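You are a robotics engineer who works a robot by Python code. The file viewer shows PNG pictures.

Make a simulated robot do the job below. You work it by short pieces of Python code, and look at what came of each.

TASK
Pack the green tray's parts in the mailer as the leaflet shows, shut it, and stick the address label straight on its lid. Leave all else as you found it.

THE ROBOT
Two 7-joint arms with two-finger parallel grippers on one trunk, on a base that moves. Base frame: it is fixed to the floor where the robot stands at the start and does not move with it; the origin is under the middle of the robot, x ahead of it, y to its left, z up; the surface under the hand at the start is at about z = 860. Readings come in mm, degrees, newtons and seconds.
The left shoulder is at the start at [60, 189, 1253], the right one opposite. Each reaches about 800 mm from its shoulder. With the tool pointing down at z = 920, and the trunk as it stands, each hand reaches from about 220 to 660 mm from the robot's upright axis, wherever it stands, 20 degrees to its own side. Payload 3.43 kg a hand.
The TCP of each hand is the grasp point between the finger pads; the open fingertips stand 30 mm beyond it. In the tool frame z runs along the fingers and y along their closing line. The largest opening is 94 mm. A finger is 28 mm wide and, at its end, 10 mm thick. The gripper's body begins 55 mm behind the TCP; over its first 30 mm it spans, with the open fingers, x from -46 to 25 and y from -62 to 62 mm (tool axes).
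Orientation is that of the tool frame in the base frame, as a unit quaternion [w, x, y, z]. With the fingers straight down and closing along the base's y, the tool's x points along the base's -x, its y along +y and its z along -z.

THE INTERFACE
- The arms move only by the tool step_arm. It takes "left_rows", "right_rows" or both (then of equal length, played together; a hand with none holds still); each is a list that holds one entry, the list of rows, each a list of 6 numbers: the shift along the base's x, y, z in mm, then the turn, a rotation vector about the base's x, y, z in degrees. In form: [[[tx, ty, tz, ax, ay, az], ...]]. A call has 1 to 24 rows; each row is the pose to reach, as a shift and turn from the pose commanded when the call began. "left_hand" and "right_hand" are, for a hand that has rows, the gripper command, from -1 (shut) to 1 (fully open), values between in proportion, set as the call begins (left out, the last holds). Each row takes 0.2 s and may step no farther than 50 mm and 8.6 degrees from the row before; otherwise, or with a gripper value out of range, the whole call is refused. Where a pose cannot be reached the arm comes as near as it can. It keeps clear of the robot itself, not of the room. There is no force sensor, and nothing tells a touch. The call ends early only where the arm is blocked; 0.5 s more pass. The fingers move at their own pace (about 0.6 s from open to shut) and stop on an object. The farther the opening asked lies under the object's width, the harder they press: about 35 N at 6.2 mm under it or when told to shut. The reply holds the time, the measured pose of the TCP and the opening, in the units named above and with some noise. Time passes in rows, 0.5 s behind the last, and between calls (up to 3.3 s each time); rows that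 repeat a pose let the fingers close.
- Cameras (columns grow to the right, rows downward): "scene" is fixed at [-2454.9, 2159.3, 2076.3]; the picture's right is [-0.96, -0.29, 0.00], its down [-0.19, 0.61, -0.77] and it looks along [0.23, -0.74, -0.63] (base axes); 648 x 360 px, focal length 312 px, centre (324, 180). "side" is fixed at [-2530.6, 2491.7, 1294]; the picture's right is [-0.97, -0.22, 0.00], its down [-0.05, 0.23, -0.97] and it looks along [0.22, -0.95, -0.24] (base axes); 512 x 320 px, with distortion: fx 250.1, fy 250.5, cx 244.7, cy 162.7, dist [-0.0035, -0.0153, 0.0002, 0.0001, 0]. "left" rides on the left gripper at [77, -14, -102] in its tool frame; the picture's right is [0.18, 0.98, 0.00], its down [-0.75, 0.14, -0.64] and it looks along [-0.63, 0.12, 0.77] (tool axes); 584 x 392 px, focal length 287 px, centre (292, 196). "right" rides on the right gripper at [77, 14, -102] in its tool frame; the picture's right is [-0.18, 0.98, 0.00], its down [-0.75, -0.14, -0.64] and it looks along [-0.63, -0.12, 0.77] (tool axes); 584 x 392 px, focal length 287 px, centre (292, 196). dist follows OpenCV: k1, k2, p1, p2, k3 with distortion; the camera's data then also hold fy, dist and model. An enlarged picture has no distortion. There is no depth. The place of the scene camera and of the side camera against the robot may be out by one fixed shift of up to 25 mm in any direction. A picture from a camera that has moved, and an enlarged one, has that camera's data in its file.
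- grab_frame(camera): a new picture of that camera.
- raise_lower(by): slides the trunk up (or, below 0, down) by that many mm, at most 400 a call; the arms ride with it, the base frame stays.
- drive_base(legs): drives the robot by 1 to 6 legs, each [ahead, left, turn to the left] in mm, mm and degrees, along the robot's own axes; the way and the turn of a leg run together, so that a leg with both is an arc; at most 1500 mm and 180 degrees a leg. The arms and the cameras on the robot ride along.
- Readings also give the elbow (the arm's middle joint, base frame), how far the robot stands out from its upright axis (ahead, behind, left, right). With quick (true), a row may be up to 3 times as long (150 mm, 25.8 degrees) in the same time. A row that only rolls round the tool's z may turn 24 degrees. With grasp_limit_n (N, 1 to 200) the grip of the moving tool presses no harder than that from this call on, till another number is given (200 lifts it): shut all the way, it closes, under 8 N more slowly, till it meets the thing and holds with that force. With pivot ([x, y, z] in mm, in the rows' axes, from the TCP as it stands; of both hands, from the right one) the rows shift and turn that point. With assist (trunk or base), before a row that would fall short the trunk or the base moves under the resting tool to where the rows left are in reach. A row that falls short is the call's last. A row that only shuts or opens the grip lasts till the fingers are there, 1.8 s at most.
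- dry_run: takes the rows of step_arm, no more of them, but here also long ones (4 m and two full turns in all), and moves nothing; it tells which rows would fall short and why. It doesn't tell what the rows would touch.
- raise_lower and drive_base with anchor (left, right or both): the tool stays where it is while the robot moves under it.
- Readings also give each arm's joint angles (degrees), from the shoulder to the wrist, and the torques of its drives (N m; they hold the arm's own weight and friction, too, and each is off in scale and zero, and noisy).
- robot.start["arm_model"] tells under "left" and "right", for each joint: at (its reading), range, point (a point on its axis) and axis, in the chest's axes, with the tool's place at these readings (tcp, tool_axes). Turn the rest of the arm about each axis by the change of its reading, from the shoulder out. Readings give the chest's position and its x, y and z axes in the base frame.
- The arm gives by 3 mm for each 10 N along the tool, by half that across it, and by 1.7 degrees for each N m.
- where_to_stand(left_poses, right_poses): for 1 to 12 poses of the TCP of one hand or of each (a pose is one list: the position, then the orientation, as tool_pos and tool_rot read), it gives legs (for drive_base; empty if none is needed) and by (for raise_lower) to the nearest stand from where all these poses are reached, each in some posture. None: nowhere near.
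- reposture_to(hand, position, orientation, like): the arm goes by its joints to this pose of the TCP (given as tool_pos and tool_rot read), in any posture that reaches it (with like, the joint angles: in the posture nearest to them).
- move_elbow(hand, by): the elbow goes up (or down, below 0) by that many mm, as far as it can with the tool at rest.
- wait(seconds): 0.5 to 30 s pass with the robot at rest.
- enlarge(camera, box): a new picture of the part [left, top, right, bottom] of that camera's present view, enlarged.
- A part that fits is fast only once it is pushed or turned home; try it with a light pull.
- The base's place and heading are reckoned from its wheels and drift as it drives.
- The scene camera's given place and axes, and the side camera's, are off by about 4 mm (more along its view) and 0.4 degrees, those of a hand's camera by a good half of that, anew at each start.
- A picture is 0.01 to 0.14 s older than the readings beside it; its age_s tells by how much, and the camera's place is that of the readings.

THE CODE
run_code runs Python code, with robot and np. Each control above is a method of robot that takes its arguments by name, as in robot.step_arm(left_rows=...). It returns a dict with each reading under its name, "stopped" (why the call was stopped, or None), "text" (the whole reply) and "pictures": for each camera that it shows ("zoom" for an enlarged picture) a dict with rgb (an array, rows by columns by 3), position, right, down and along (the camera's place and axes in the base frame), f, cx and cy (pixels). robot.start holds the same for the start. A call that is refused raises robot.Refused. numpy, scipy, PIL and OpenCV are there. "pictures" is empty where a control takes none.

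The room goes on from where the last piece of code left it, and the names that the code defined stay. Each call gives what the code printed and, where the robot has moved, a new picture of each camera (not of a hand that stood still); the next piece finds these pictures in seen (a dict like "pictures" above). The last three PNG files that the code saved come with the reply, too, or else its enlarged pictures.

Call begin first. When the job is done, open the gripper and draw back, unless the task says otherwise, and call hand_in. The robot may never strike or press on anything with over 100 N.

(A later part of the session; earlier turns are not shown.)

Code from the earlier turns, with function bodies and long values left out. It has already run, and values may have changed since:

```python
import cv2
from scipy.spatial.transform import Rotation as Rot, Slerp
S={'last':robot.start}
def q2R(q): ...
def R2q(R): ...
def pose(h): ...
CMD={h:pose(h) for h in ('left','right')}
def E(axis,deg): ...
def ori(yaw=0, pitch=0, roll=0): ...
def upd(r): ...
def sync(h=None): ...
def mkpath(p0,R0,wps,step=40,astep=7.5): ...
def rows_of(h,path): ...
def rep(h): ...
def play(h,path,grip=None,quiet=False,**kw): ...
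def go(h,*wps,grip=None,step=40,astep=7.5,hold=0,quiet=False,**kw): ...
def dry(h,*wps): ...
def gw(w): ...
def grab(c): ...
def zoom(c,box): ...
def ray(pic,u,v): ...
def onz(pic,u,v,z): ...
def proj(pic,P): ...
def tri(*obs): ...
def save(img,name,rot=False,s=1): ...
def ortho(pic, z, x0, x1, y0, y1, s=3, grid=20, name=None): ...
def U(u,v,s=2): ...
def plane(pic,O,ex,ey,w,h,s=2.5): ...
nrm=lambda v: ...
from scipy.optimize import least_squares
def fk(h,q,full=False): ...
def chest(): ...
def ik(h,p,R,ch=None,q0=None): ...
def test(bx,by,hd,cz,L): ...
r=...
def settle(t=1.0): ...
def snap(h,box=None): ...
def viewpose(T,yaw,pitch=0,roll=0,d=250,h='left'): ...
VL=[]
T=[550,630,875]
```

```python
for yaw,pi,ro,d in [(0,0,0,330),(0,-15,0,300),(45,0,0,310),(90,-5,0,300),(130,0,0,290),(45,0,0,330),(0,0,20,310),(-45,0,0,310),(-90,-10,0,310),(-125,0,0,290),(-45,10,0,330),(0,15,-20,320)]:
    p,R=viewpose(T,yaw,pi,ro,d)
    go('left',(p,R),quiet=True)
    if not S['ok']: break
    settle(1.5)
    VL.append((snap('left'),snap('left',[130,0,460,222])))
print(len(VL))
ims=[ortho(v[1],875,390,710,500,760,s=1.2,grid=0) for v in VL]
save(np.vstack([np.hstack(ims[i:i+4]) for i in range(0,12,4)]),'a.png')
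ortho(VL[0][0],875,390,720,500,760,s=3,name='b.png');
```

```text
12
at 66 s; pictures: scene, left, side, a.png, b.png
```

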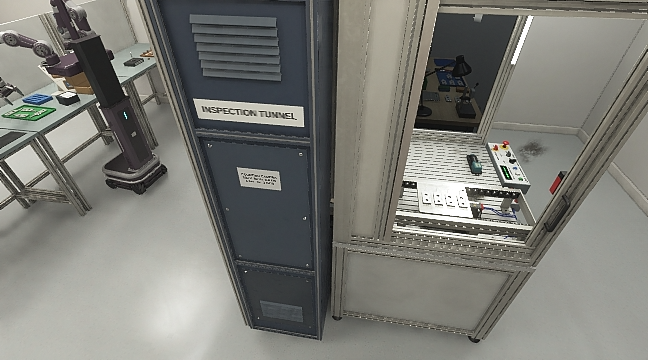

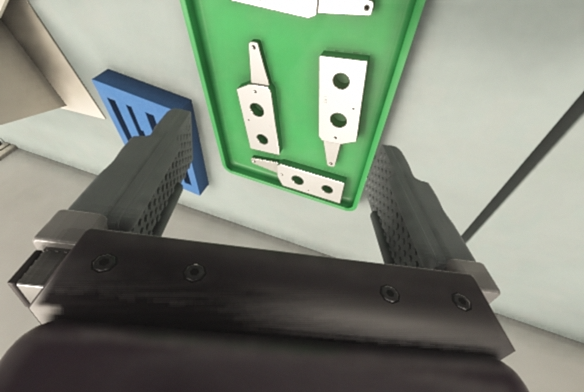

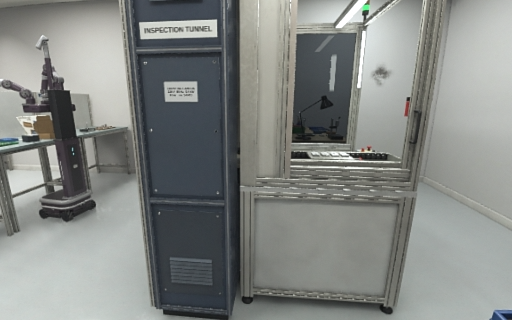

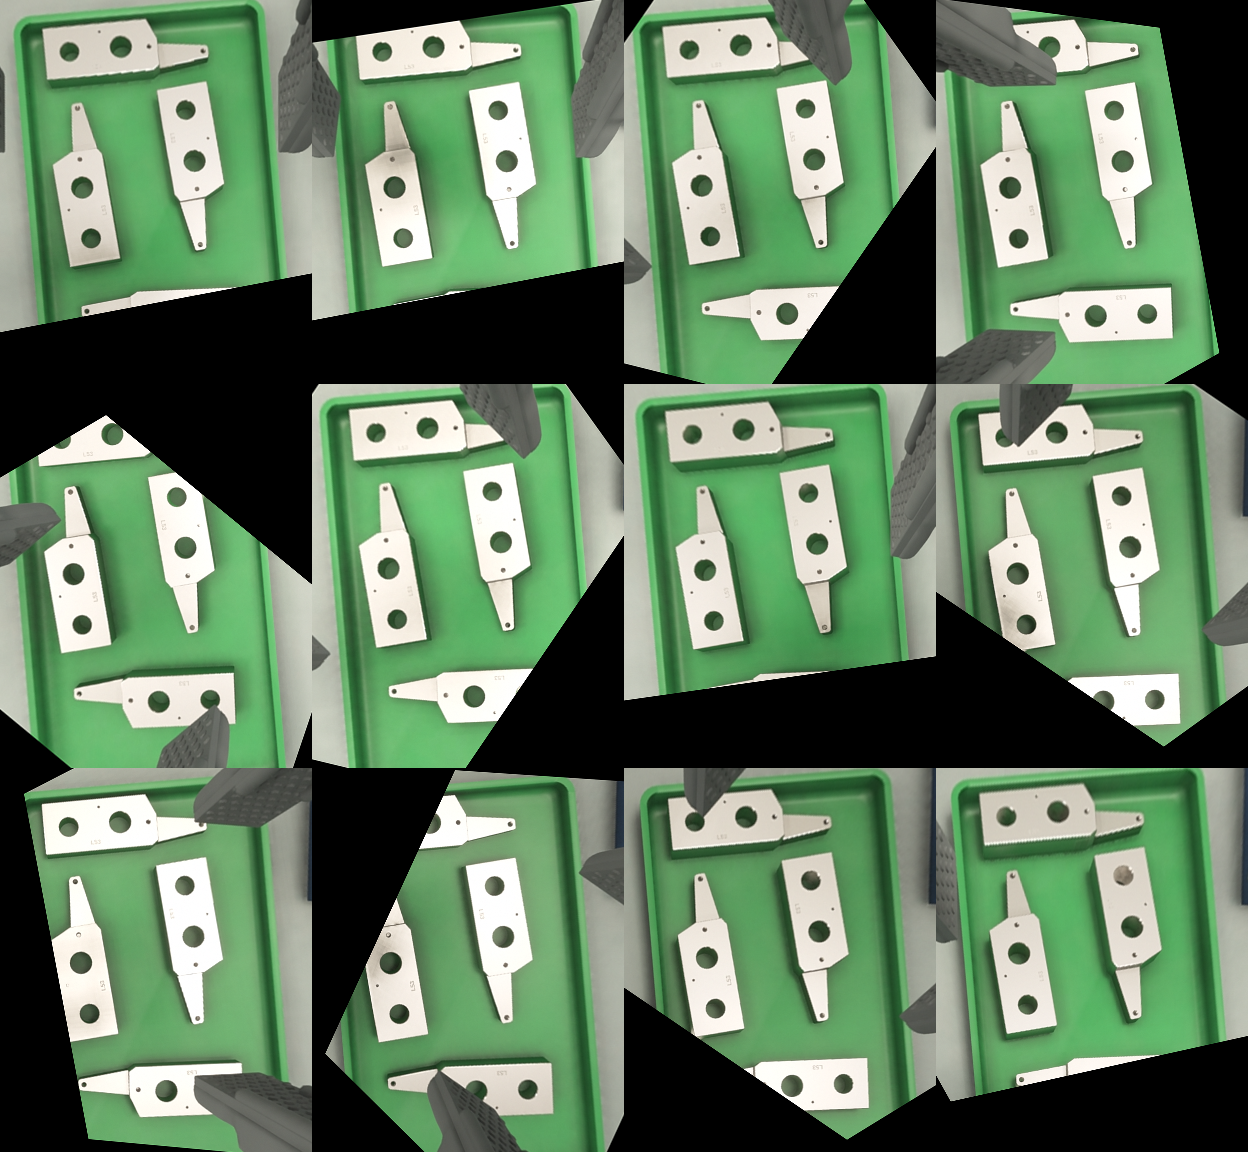

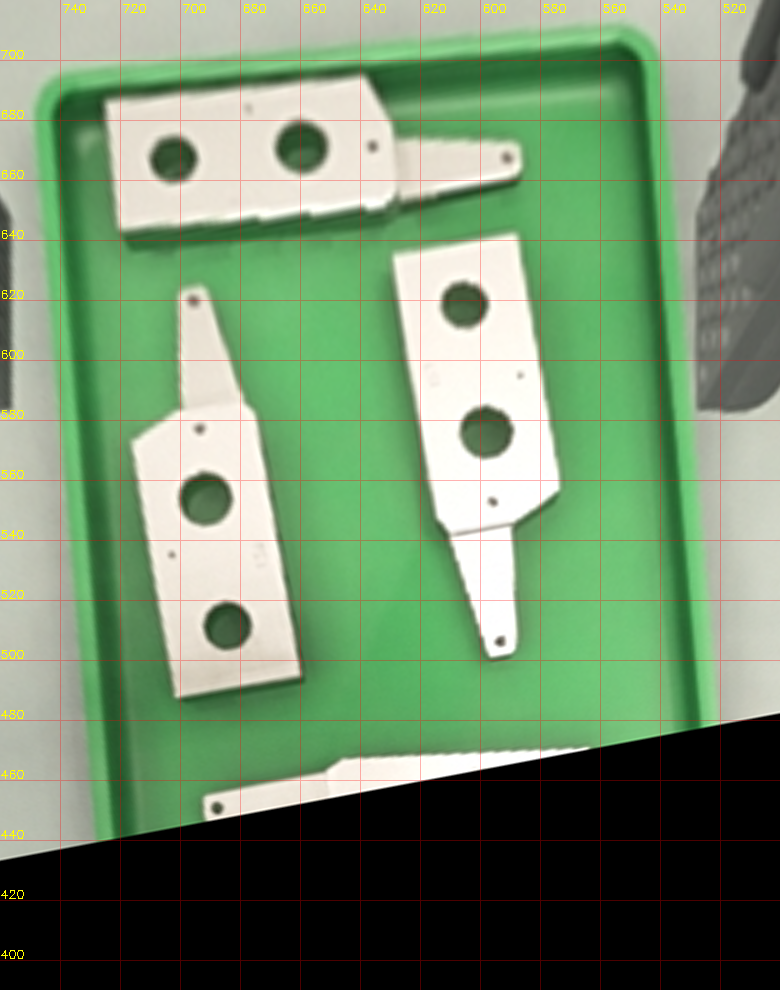

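```python
H0=np.array([[667,702.5],[671,660],[511,684.5],[554,692],[618.5,605.5],[576,598],[449,584],[447.5,627]],float)
def holes(pic,H,z=875):
    out={}
    for i,(x,y) in enumerate(H):
        s=6;im=ortho(pic,z,x-17,x+17,y-17,y+17,s=s,grid=0).astype(float)
        g=im[...,0]
        hi=np.percentile(g,70)
        if hi<120: continue
        m=(g<0.62*hi+15).astype(np.uint8)
        n,lab,st,cen=cv2.connectedComponentsWithStats(m)
        k=lab[17*s,17*s]
        if k==0: continue
        cnt=max(cv2.findContours((lab==k).astype(np.uint8),cv2.RETR_EXTERNAL,cv2.CHAIN_APPROX_NONE)[0],key=len)[:,0,:].astype(float)
        f=lambda p:np.hypot(cnt[:,0]-p[0],cnt[:,1]-p[1])-p[2]
        sol=least_squares(f,[*cen[k],50],loss='cauchy',f_scale=1)
        r=sol.x[2]/s
        if not 7<r<9.6 or np.median(abs(sol.fun))>1.2 or np.percentile(abs(sol.fun),90)>6: continue
        P=np.array([x+17-(sol.x[1]+.5)/s,y+17-(sol.x[0]+.5)/s,z])
        out[i]=(proj(pic,P),r,P)
    return out
def corr(pic,d):
    p=dict(pic);Rt=pic['tR'];dR=Rot.from_rotvec(Rt.apply(np.radians(d[3:6])))
    p['position']=pic['position']+Rt.apply(d[:3])
    for k in('right','down','along'):p[k]=dR.apply(pic[k])
    return p
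def calib(V,H,fixH=None):
    obs=[]
    for j,v in enumerate(V):
        for i,(uv,r,P) in holes(v[1],H).items(): obs.append((j,v[1],i,uv))
    def f(x):
        res=[]
        for j,pic,i,uv in obs:
            P=np.r_[x[7+2*i:9+2*i],x[6]];c=corr(pic,x[:6])
            res+=list((proj(c,P)-uv)*np.linalg.norm(P-c['position'])/c['f'])
        return np.r_[res,x[:3]*0.1,x[3:6]*0.8]
    s=least_squares(f,np.r_[np.zeros(6),875,H.ravel()],loss='soft_l1',f_scale=0.3)
    r=s.fun[:-6].reshape(-1,2)
    print(len(obs),'d',s.x[:6],'z',s.x[6],'rms',np.sqrt((r**2).mean(0)))
    for j in range(len(V)):
        m=[k for k,o in enumerate(obs) if o[0]==j]
        if m: print(j,len(m),r[m].mean(0),r[m].std(0))
    return s.x
xl=calib(VL,H0);HL=xl[7:].reshape(-1,2);print(HL,np.linalg.norm(HL[::2]-HL[1::2],axis=1))
```

```text
73 d [-1.09  3.15  5.13 -0.17  0.28  0.48] z 876.5949789998892 rms [0.6  0.53]
0 6 [0.42 0.58] [0.23 0.18]
1 6 [ 0.94 -0.09] [0.06 0.05]
2 7 [-0.11  0.16] [0.06 0.16]
3 6 [-0.57 -0.32] [0.28 0.16]
4 5 [-0.12  0.32] [0.21 0.36]
5 7 [ 0.11 -1.2 ] [0.22 0.19]
6 6 [ 0.05 -0.79] [0.12 0.24]
7 6 [-1.19 -0.1 ] [0.26 0.13]
8 7 [0.61 0.2 ] [0.4  0.23]
9 5 [-0.18  0.  ] [0.07 0.09]
10 7 [-0.34  0.19] [0.14 0.16]
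11 5 [0.63 0.32] [0.13 0.12]
[[661.95 702.3 ]
 [665.54 660.62]
 [510.34 686.67]
 [551.73 693.33]
 [613.52 608.55]
 [572.21 601.85]
 [448.53 583.43]
 [446.91 625.12]] [41.84 41.92 41.85 41.72]
at 66 s; pictures: none, as the robot has not moved
```

```python
CAL={'left':xl[:6].copy(),'right':np.zeros(6)}
def cs(h,box=None): return corr(snap(h,box),CAL[h])
go('left',([560,560,1080],ori(0,0)),([620,440,1040],ori(0,0)))
settle(1.5)
a=cs('left',[130,0,460,235]); 
ortho(a,891,590,800,345,505,s=4,name='a.png');
VI=[a]
```

```text
left pos [ 618.5  439.7 1040.7] err [-1.5 -0.3  0.7] rot err [ 0.   -0.34 -0.23] w 94.2 t 68.4
at 70 s; pictures: scene, left, side, a.png
```

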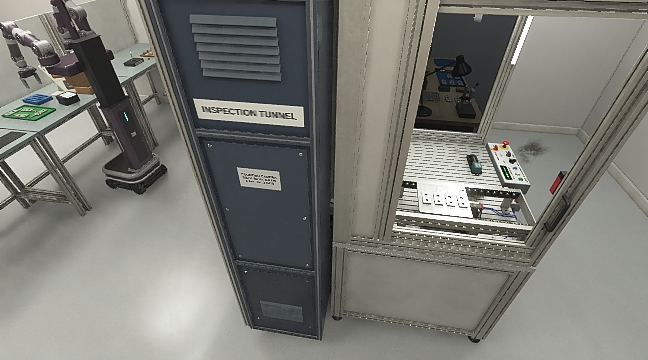

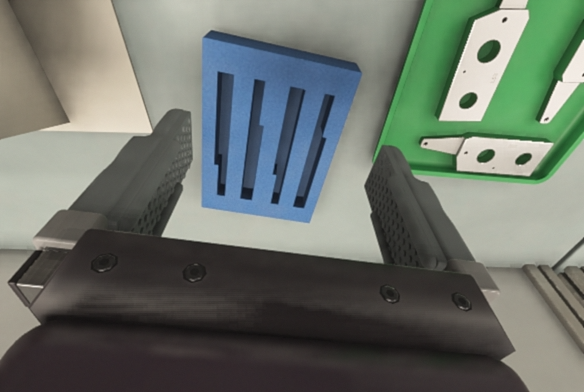

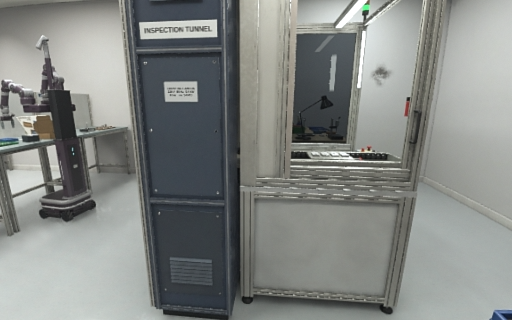

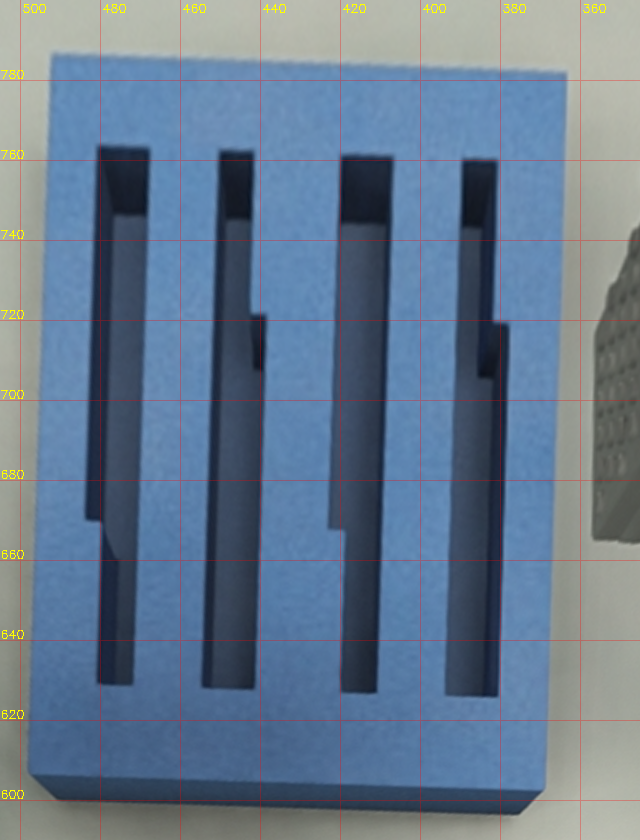

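```python
for p,R in [([665,480,1030],ori(-50,0)),([670,430,1000],ori(0,0))]:
    go('left',(p,R));settle(1.5);VI.append(cs('left'))
from scipy.ndimage import map_coordinates, gaussian_filter1d
IP0=np.array([180,129,135,13.1,41.2,9.5,8.7,30.6])
def ins_segs(ip):
    L,W,SL,sw,tl,w1,w2,pt=ip
    polys=[[(L/2,W/2),(-L/2,W/2),(-L/2,-W/2),(L/2,-W/2)]]  # ccw: material on the left
    for k,Y in enumerate([1.5*pt,.5*pt,-.5*pt,-1.5*pt]):
        s=1 if k%2 else -1   # tip direction
        f=sw/2
        pts=[(-SL/2,f),(SL/2,f),(SL/2,f-w2),(SL/2-tl,f-w1),(SL/2-tl,-f),(-SL/2,-f)] # cw
        polys.append([(s*x,Y+s*y) for x,y in pts])
    return np.array([[(*P[i],0),(*P[(i+1)%len(P)],0)] for P in polys for i in range(len(P))],float)
def xf(ps,P): return Rot.from_rotvec(np.radians([ps[4],ps[5],0]) if len(ps)>4 else [0,0,0]).apply(E('z',ps[3]).apply(P.reshape(-1,3))).reshape(P.shape)+ps[:3]
def find_edges(pic,F,segs,rng,fmin,gmin,ds=2.5,mar=1.5):
    out=[]
    for k,(A,B) in enumerate(segs):
        Ln=np.linalg.norm(B-A)
        if Ln<2*mar+1: continue
        for t in np.arange(mar,Ln-mar+.01,ds):
            P=A+(B-A)*t/Ln
            dep=(P-pic['position'])@pic['along']
            if dep<20: continue
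            uv=proj(pic,P);tg=nrm(proj(pic,P+(B-A)/Ln)-uv)
            n=np.array([tg[1],-tg[0]])   # to the material side (left, seen from outside)
            R_=max(3,rng*pic['f']/dep)
            s=np.arange(-R_-3,R_+3.01,.5);q=uv+s[:,None]*n
            if q.min()<1 or q[:,0].max()>F.shape[1]-1 or q[:,1].max()>F.shape[0]-1: continue
            v=np.mean([map_coordinates(F,[q[:,1]+o*tg[1]-.5,q[:,0]+o*tg[0]-.5],order=1) for o in(-1,0,1)],0)
            g=gaussian_filter1d(v,1.5,order=1)*2
            i=6+np.argmax(g[6:-6])
            if g[i]<gmin or v[min(i+5,len(v)-1)]<fmin or i in(6,len(g)-7): continue
            dn=g[i-1]-2*g[i]+g[i+1];o=0.5*(g[i-1]-g[i+1])/dn if dn<0 else 0
            out.append((k,uv+(s[i]+o*.5)*n,dep/pic['f']))
    return out
def edge_res(pic,segs,ed):
    k=np.array([e[0] for e in ed]);m=np.array([e[1] for e in ed]);sc=np.array([e[2] for e in ed])
    a=proj(pic,segs[k,0]);b=proj(pic,segs[k,1]);t=b-a;t/=np.linalg.norm(t,axis=1)[:,None]
    return ((m-a)[:,0]*t[:,1]-(m-a)[:,1]*t[:,0])*sc
def Fblue(pic):
    a=pic['rgb'].astype(float);return a[...,2]-a[...,0]
def draw(pic,segs,name=None,s=2,rot=True,col=(255,0,0)):
    im=cv2.resize(np.ascontiguousarray(pic['rgb']),None,fx=s,fy=s,interpolation=cv2.INTER_CUBIC)
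    for A,B in segs:
        if min((A-pic['position'])@pic['along'],(B-pic['position'])@pic['along'])<5: continue
        a,b=proj(pic,A)*s-.5,proj(pic,B)*s-.5
        cv2.line(im,tuple(int(x*16) for x in a),tuple(int(x*16) for x in b),col,1,cv2.LINE_AA,4)
    if rot: im=im[::-1,::-1]
    if name: save(im,name)
    return im
def fit_ins(V,ps,ip,free,fitip=False,rngs=(4,2,1),fmin=55):
    ps=np.array(ps,float);ip=np.array(ip,float)
    for rng in rngs:
        eds=[find_edges(v,Fblue(v),xf(ps,ins_segs(ip)),rng,fmin,5) for v in V]
        def un(x):
            p=ps.copy();p[free]=x[:len(free)];return p,(x[len(free):] if fitip else ip)
        def f(x):
            p,i=un(x);sg=xf(p,ins_segs(i));return np.concatenate([edge_res(v,sg,e) for v,e in zip(V,eds) if e])
        s=least_squares(f,np.r_[ps[free],ip if fitip else []],loss='cauchy',f_scale=0.2*rng)
        ps,ip=un(s.x)
    print('ins',ps,'n',[len(e) for e in eds],'med',round(np.median(abs(s.fun)),2),ip if fitip else '')
    return ps,ip
ps,ip=fit_ins(VI,[694,430,891,-1.7],IP0,[0,1,2,3],True)
for v in VI: fit_ins([v],ps,ip,[0,1,2,3])
fit_ins(VI[:1],ps,ip,[0,1,3],True)
draw(VI[2],xf(ps,ins_segs(ip)),'a.png');
```

```text
left pos [ 664.8  478.5 1030.1] err [-0.2 -1.5  0.1] rot err [-0.2  -0.16  0.05] w 94.2 t 71.8
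left pos [ 670.4  429.2 1001.3] err [ 0.4 -0.8  1.3] rot err [ 0.11 -0.11 -0.11] w 94.2 t 75.3
ins [695.84 430.82 888.55  -1.76] n [628, 577, 575] med 0.17 [182.08 130.83 135.55  13.25  64.63   9.02   8.85  30.75]
ins [695.91 430.61 888.37  -1.83] n [672] med 0.08 
ins [694.66 430.8  888.33  -1.72] n [616] med 0.09 
ins [695.85 430.97 888.78  -1.72] n [619] med 0.08 
ins [695.8  430.6  888.55  -1.84] n [484] med 0.05 [  181.92   130.67   135.57    13.42  3437.67     2.03 -1290.75    30.74]
at 77 s; pictures: scene, left, side, a.png
```

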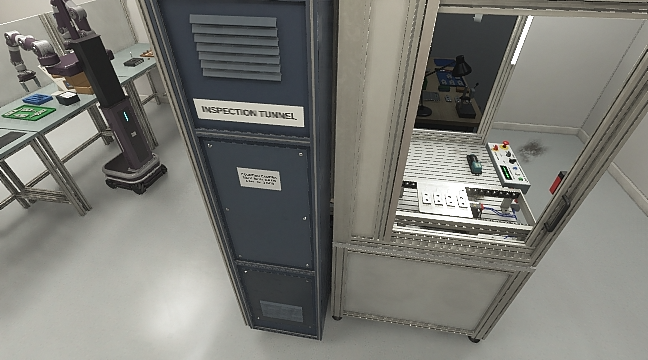

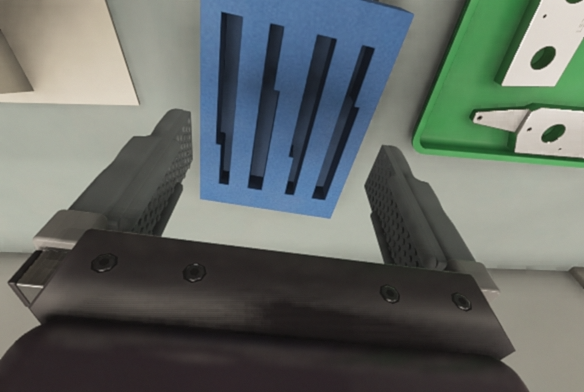

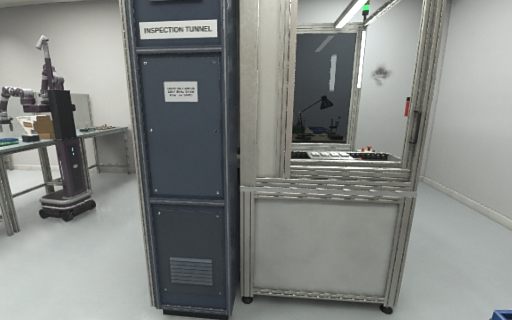

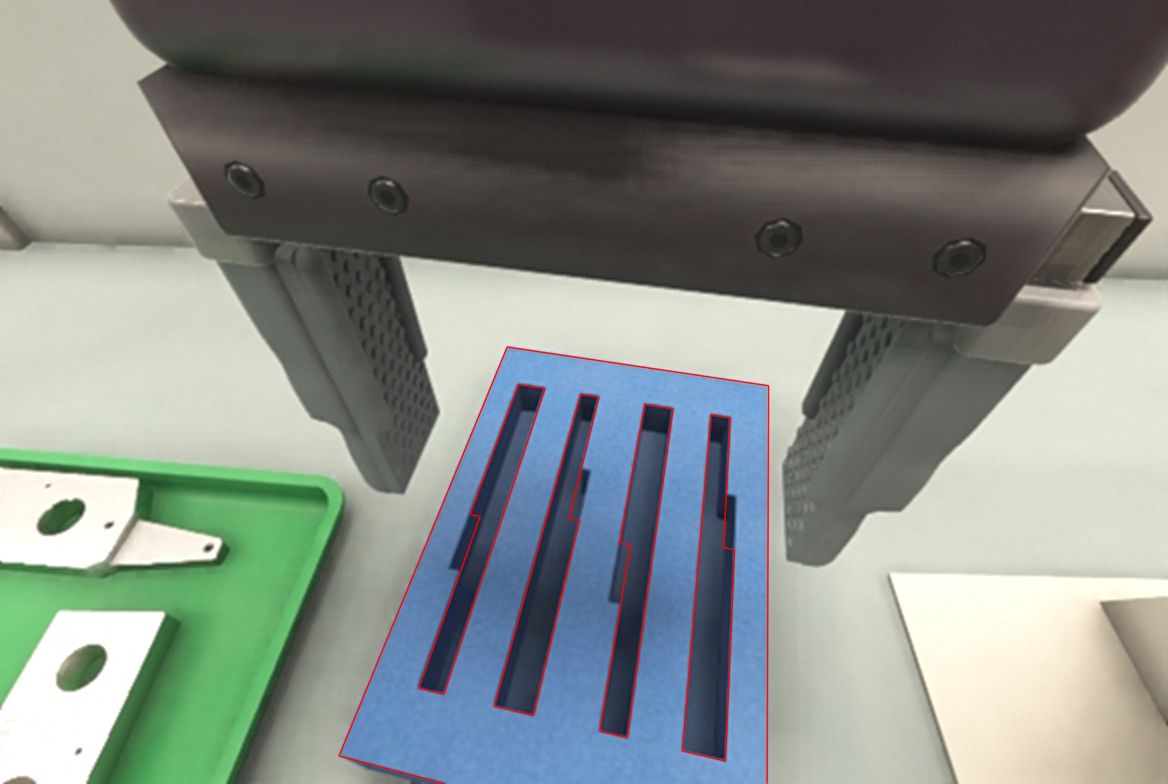

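```python
IP=np.array([182.0,130.7,135.55,13.35,41.4,9.55,8.85,30.75])
ps,_=fit_ins(VI,ps,IP,[0,1,2,3])
go('left',([ps[0],ps[1],960],ori(ps[3],0)),([ps[0],ps[1],928],ori(ps[3],0)),grip=gw(21),step=20)
settle(1.5);rep('left')
a=cs('left');b=cs('left',[200,40,380,200])
p2,_=fit_ins([a],ps,IP,[0,1,2,3])
draw(b,xf(p2,ins_segs(IP)),'a.png');
```

```text
ins [695.83 430.81 888.56  -1.75] n [708, 656, 655] med 0.18 
left pos [694.  430.  927.9] err [-1.83 -0.81 -0.1 ] rot err [-0.12 -0.34  0.14] w 21.3 t 78.3
left pos [694.4 431.2 927.8] err [-1.43  0.39 -0.2 ] rot err [-0.12 -0.34  0.14] w 21.3 t 79.8
ins [695.45 431.79 888.35  -1.74] n [396] med 0.1
at 80 s; pictures: scene, left, side, a.png
```

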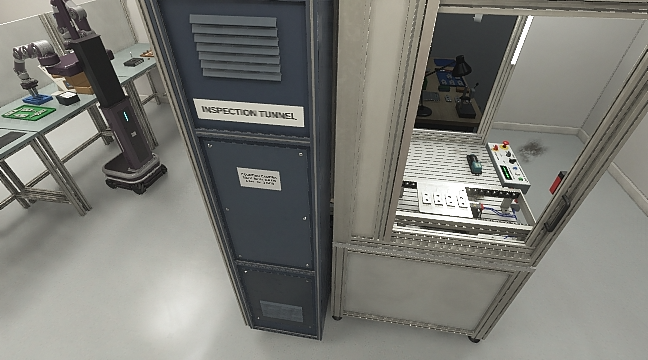

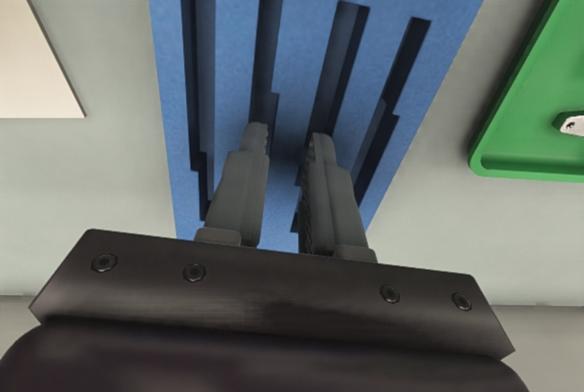

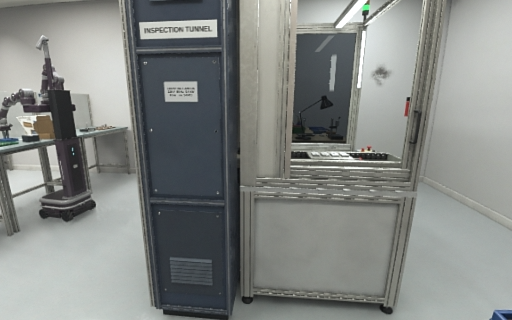

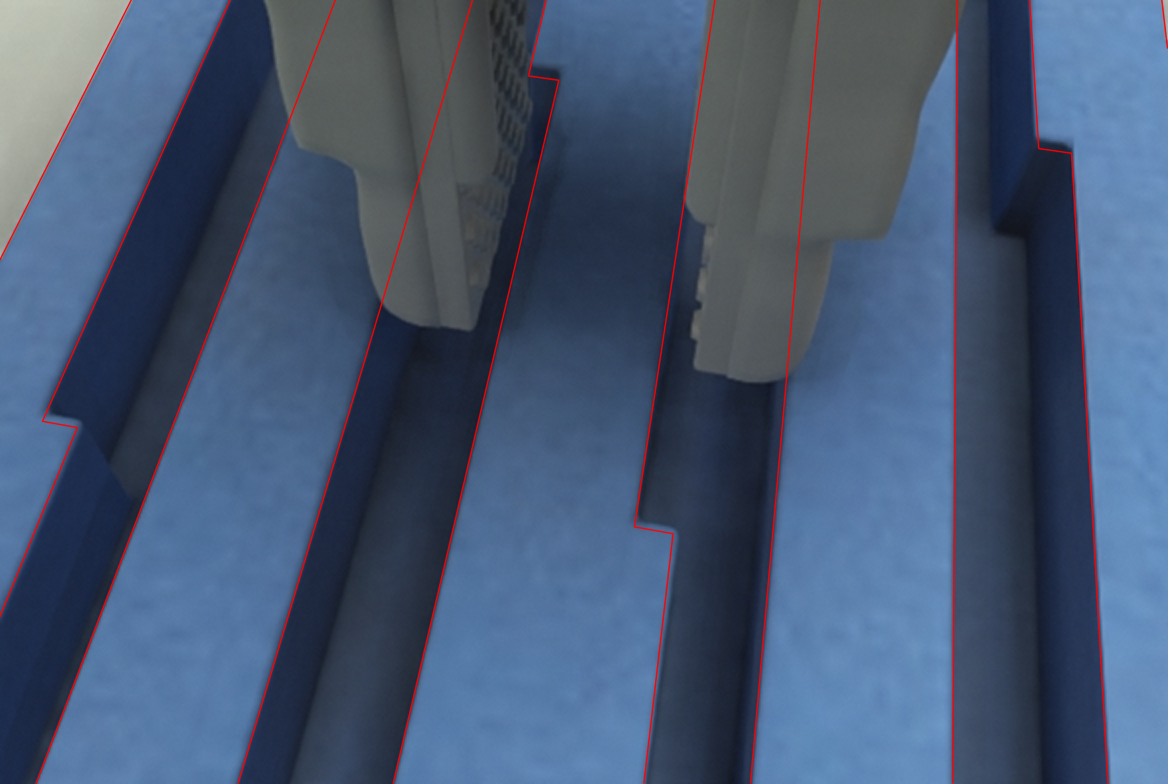

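```python
def ontool(pic,u,v,ax,val):
    o,d=ray(pic,u,v);o=pic['tR'].inv().apply(o-pic['tp']);d=pic['tR'].inv().apply(d)
    return o+d*(val-o[ax])/d[ax]
for n,uv in [('Lin',(473,330)),('Rin',(695,368)),('Lout',(360,220)),('Rout',(832,255)),('Lstep',(300,147)),('Rstep',(887,237)),('Lpad',(497,182)),('Rpad',(688,212))]:
    print(n,ontool(b,*U(*uv),0,14),ontool(b,*U(*uv),0,11),ontool(b,*U(*uv),2,30))
print(b['tR'].inv().apply(b['position']-b['tp']))
```

```text
Lin [14.   10.06 26.5 ] [11.   11.11 32.6 ] [12.28 10.66 30.  ]
Rin [ 14.   -11.7   26.97] [ 11.   -11.72  33.09] [ 12.51 -11.71  30.  ]
Lout [14.   19.22  8.83] [11.   20.71 14.05] [ 1.85 25.27 30.  ]
Rout [ 14.   -21.46   2.83] [ 11.   -21.95   7.76] [ -2.52 -24.19  30.  ]
Lstep [14.   23.07 -1.56] [11.   24.75  3.16] [-6.06 34.32 30.  ]
Rstep [ 14.   -25.26  -1.1 ] [ 11.   -25.94   3.64] [ -5.68 -29.74  30.  ]
Lpad [14.    6.39 -0.68] [11.    7.26  4.09] [-5.33 11.97 30.  ]
Rpad [14.   -9.41 -0.43] [11.   -9.32  4.34] [-5.12 -8.82 30.  ]
[ 75.32 -11.31 -98.01]
at 80 s; pictures: none, as the robot has not moved
```

```python
CAL['left'][1]+=0.5
def rel(h,d,rot=None,**kw):
    p,R=CMD[h]; return go(h,(p+np.array(d,float),R if rot is None else Rot.from_rotvec(np.radians(rot))*R),**kw)
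rel('left',[1,1.0,-5],hold=1)
settle(1);a=cs('left');p2,_=fit_ins([a],ps,IP,[0,1,2,3]);print('rel',p2[:3]-a['tp'])
if abs(p2[1]-a['tp'][1])<1.0:
    rel('left',[0,0,-19],step=5)
    settle(1);a=cs('left');p2,_=fit_ins([a],ps,IP,[0,1,2,3]);print('rel',p2[:3]-a['tp'])
b=cs('left',[200,40,380,200]);draw(b,xf(p2,ins_segs(IP)),'a.png');
```

```text
left pos [696.8 431.4 921.9] err [-0.03 -0.41 -1.1 ] rot err [-0.12 -0.34  0.14] w 21.3 t 80.3
ins [692.12 431.46 888.77  -1.69] n [376] med 0.11 
rel [ -4.78   0.16 -33.23]
left pos [696.6 432.2 904.8] err [-0.23  0.39  0.8 ] rot err [-0.12 -0.34  0.14] w 21.3 t 82.5
ins [696.57 431.75 888.62  -1.77] n [342] med 0.12 
rel [ -0.53   0.05 -15.88]
at 83 s; pictures: scene, left, side, a.png
```

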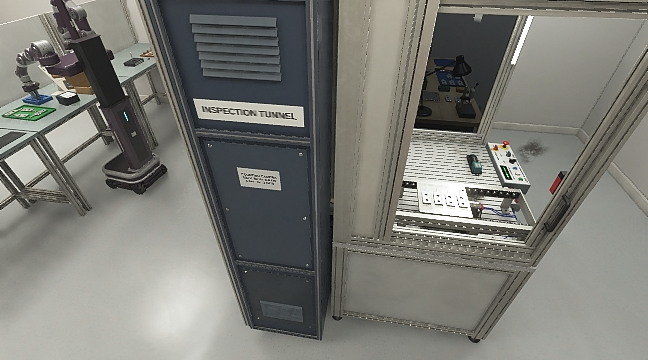

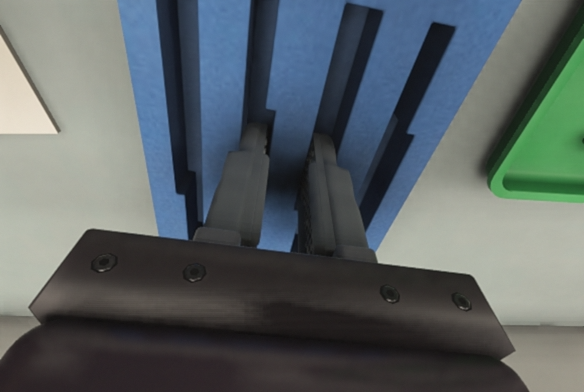

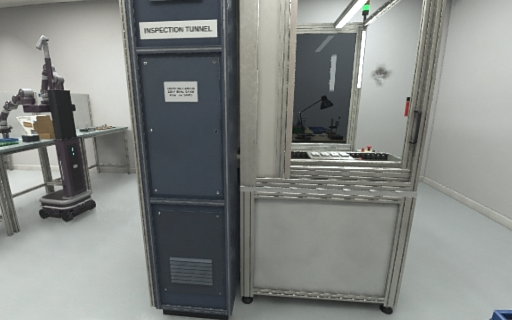

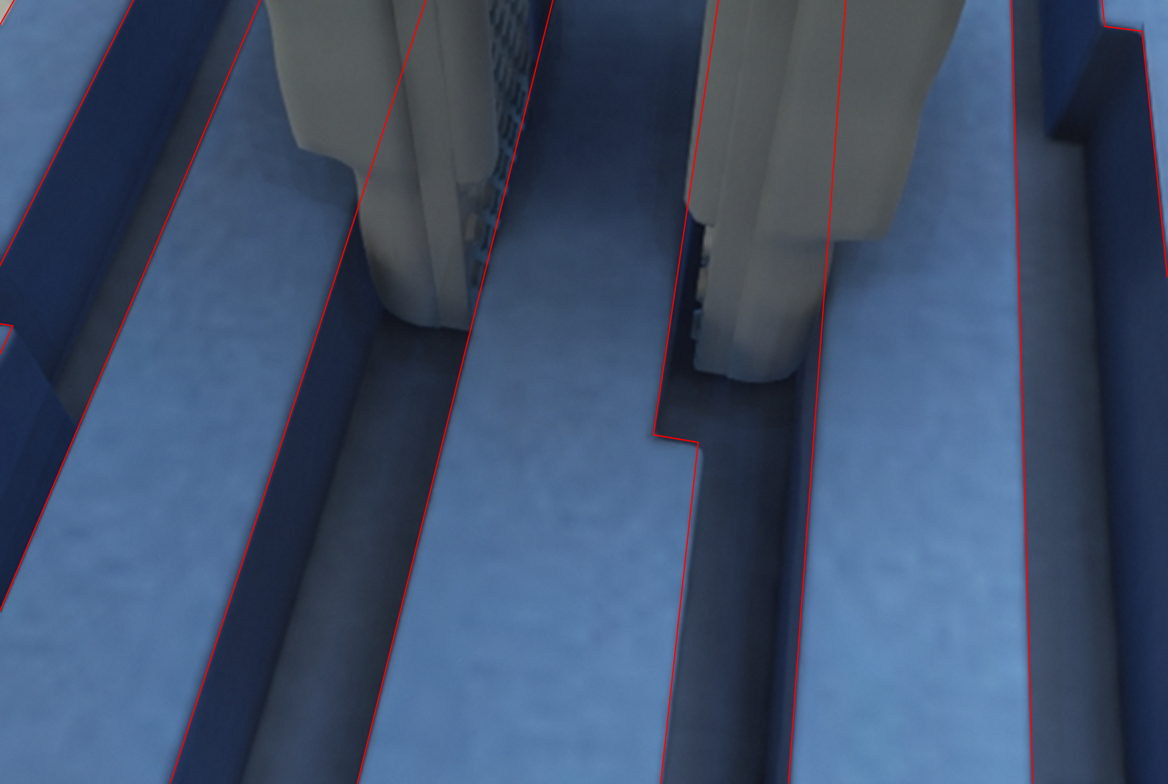

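```python
rel('left',[0,0,-2],hold=0)
rel('left',[0,0,0],grip=-1,grasp_limit_n=20,hold=5)
VB=[]
for p,R in [([380,85,1130],ori(7,0)),([420,170,1130],ori(-50,0)),([430,10,1130],ori(70,0))]:
    go('right',(p,R));settle(1.5);VB.append(cs('right'))
for i,v in enumerate(VB): save(v,'abc'[i]+'.png',True,2)
```

```text
left pos [695.3 432.2 902.4] err [-1.53  0.39  0.4 ] rot err [-0.12 -0.34  0.14] w 21.3 t 84.6
left pos [696.9 430.5 902.6] err [ 0.07 -1.31  0.6 ] rot err [-0.12 -0.23  0.14] w 16.8 t 86.1
right pos [ 379.6   85.6 1129.7] err [-0.4  0.6 -0.3] rot err [ 0.02 -0.34 -0.  ] w 94.0 t 87.3
right pos [ 419.3  169.  1129.5] err [-0.7 -1.  -0.5] rot err [0.05 0.1  0.05] w 94.0 t 91.0
right pos [ 429.1   10.2 1129.7] err [-0.9  0.2 -0.3] rot err [0.38 0.26 0.37] w 94.0 t 96.6
at 98 s; pictures: scene, right, left, side, a.png, b.png, c.png
```

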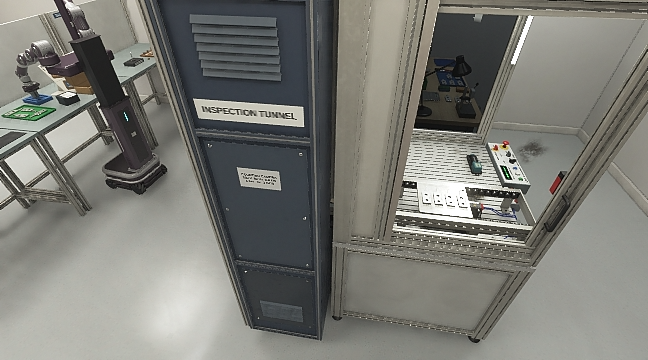

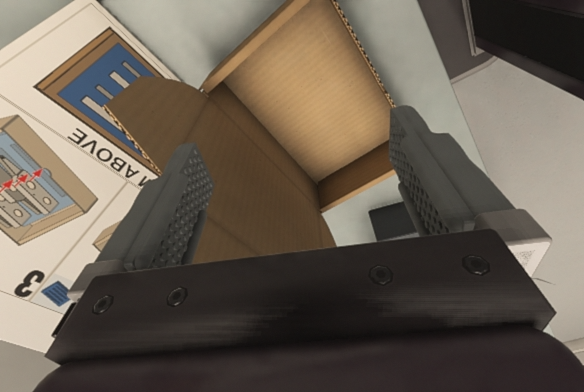

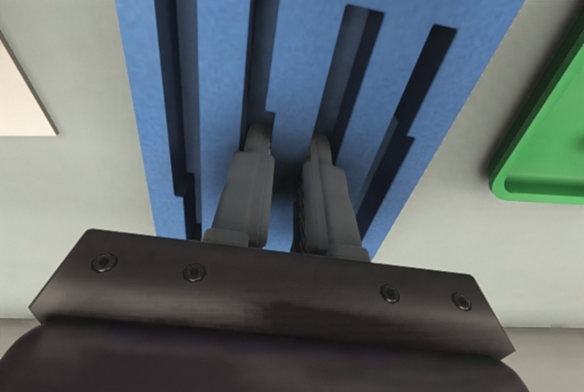

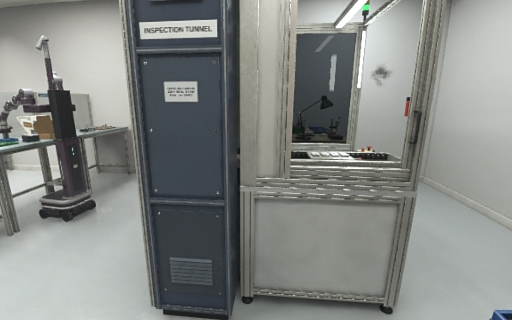

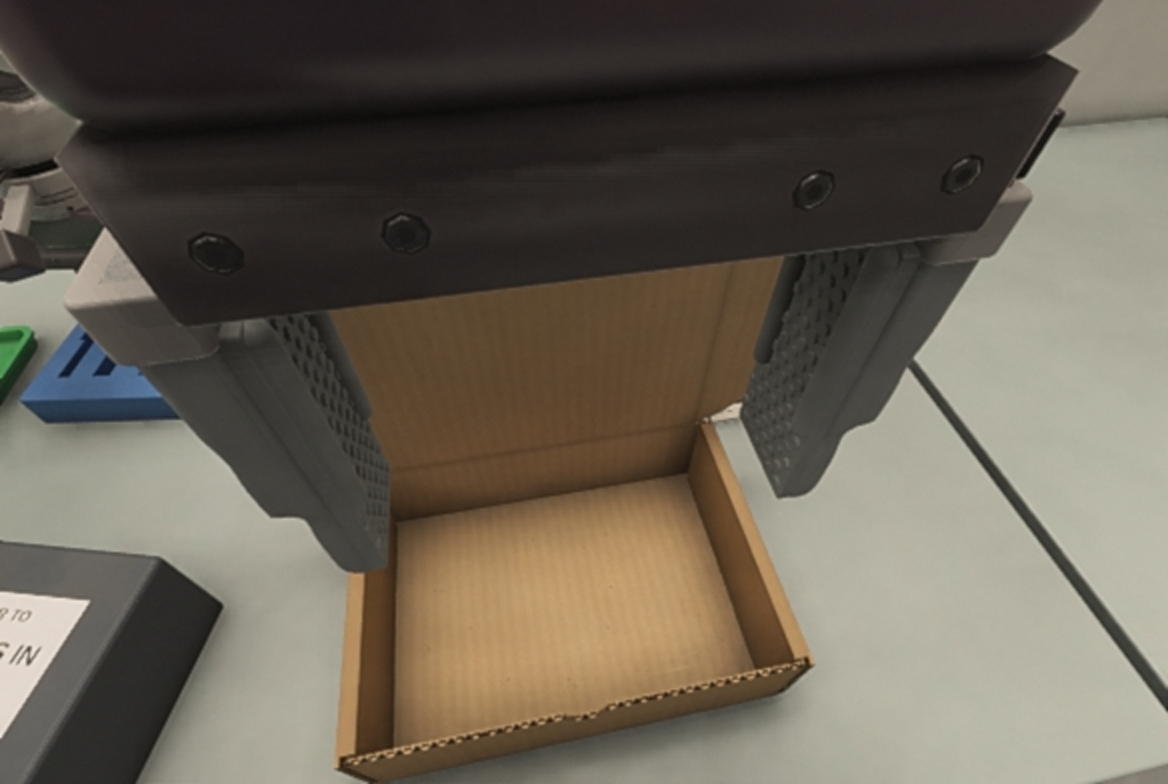

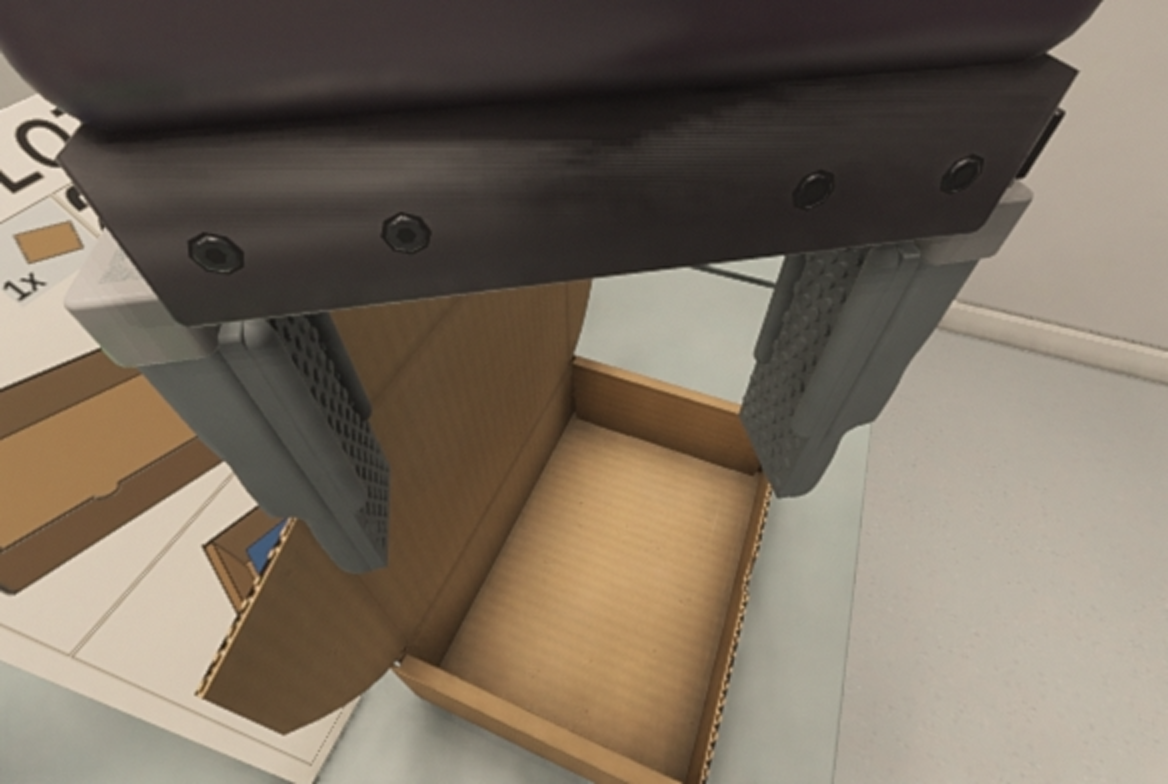

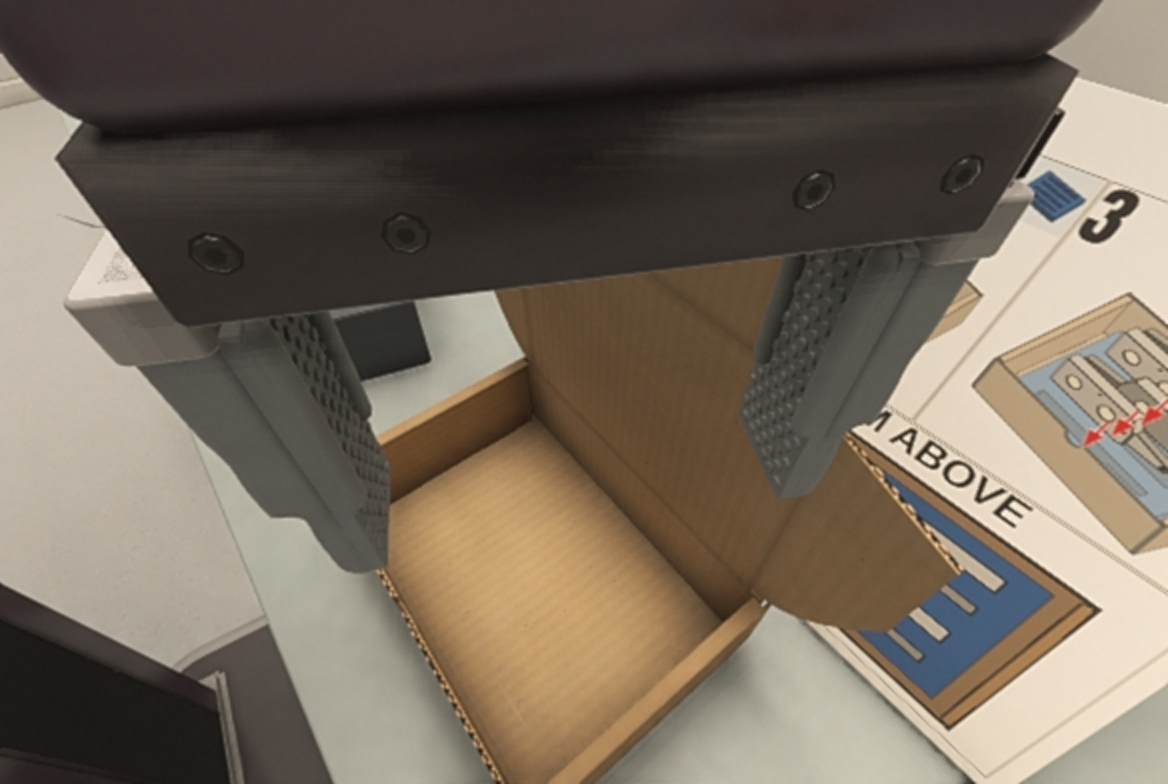

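```python
A_,B_,C_=VB
def T3(*o): return tri(*[(p,*U(u,v)) for p,u,v in o])
print('floor BR',T3((A_,688,474),(B_,576,417)))
print('floor BL',T3((A_,397,520),(C_,533,419)))
print('top BR in',T3((A_,703,426),(B_,575,360),(C_,752,598)))
print('top BL in',T3((B_,406,656),(C_,527,363)))
print('floor FR',onz(B_,*U(755,473),863))
for n,uv in [('FLout',(336,768)),('FRout',(815,662)),('FLin',(357,756)),('FRin',(794,657))]: print(n,onz(A_,*U(*uv),930))
ortho(A_,930,320,560,-60,230,s=3.5,name='a.png');ortho(C_,930,320,560,-60,230,s=3.5,name='b.png');
```

```text
floor BR (array([523.81,  -4.7 , 866.19]), [0.2, 0.2])
floor BL (array([493.4 , 202.73, 872.24]), [2.2, 2.2])
top BR in (array([522.08,  -5.59, 930.17]), [1.4, 3.2, 1.9])
top BL in (array([496.46, 208.37, 928.82]), [1.5, 1.5])
floor FR [381.39 -27.74 863.  ]
FLout [343.65 194.57 930.  ]
FRout [373.73 -31.83 930.  ]
FLin [347.67 186.14 930.  ]
FRin [376.66 -22.17 930.  ]
at 98 s; pictures: a.png, b.png
```

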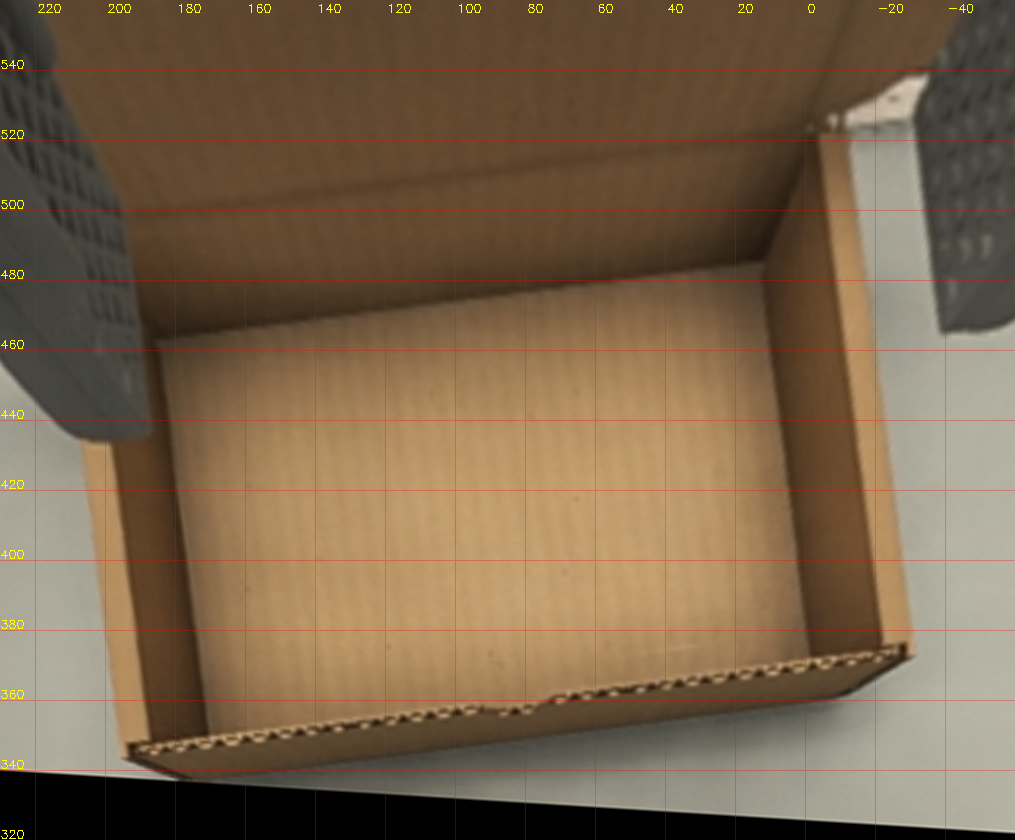

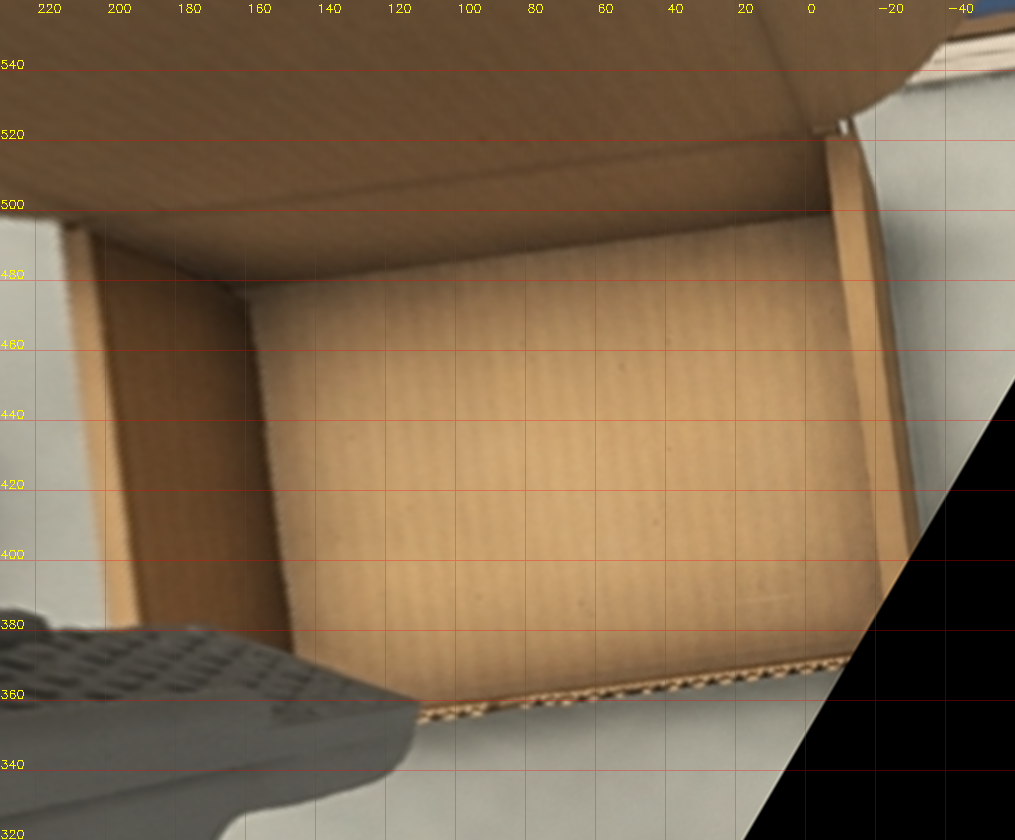

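```python
go('right',([400,-60,1150],ori(70,0)),([400,-170,1130],ori(80,0)))
rel('left',[0,0,25],step=10)
go('left',([660,440,1020],ori(-1.75,0)),step=25)
settle(0.5);a=cs('left');p2,_=fit_ins([a],[*(a['tp']+[0,0,-14]),-1.75,0,0],IP,[0,1,2,3,4,5]);print('rel',p2[:3]-a['tp'])
```

```text
right pos [ 398.9 -168.9 1130. ] err [-1.1  1.1  0. ] rot err [ 0.16 -0.01 -0.14] w 94.0 t 100.1
left pos [696.3 430.5 926.1] err [-0.53 -1.31 -0.9 ] rot err [-0.   -0.23  0.03] w 16.7 t 101.7
left pos [ 659.4  439.8 1021.1] err [-0.6 -0.2  1.1] rot err [-0.   -0.23  0.03] w 16.7 t 103.3
ins [ 658.91  440.15 1005.92   -2.01    0.06    0.27] n [347] med 0.09 
rel [ -0.39   0.35 -15.18]
at 104 s; pictures: scene, right, left, side
```

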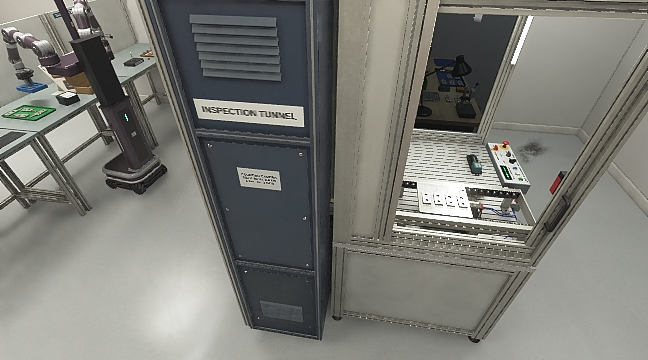

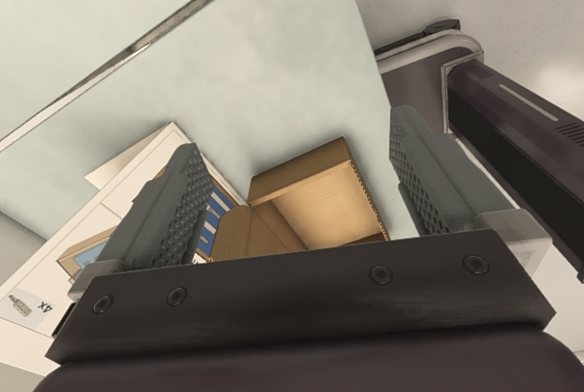

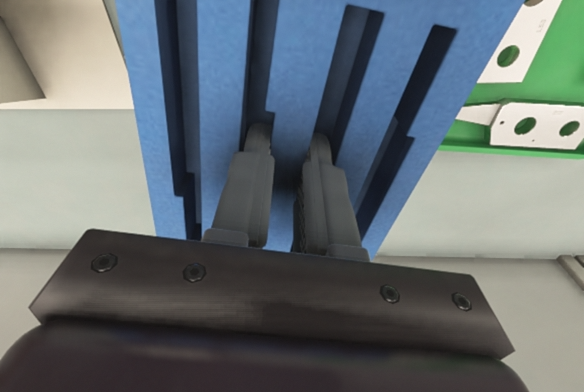

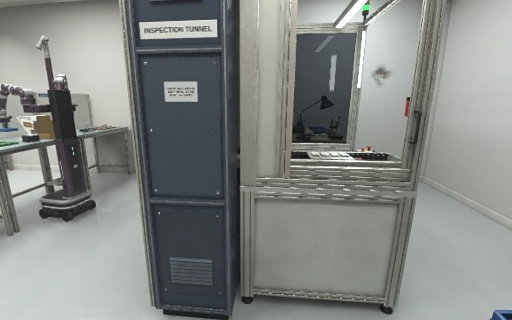

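```python
BX=np.array([435,91.3,0]);BY=7.4
def B(u,v,z): return BX+E('z',BY).apply([u,v,0])+[0,0,z]
go('right',([420,-170,1060],ori(97,0)))
Rp=ori(BY-90+0.2,0)
go('left',([470,450,1020],ori(-20,0)),([400,400,1020],Rp),(B(-25,200,1020),Rp),(B(-20,0,1020),Rp),(B(-3,0,990),Rp),step=30)
settle(1)
a=cs('left');b=cs('right')
save(a,'a.png',True,2);save(b,'b.png',True,2)
```

```text
right pos [ 419.4 -169.4 1059.5] err [-0.6  0.6 -0.5] rot err [ 0.09 -0.08  0.29] w 94.0 t 104.8
left pos [431.1  90.7 989.5] err [-0.92 -0.21 -0.5 ] rot err [-0.18  0.31 -0.06] w 0.0 t 111.9
at 113 s; pictures: scene, right, left, side, a.png, b.png
```

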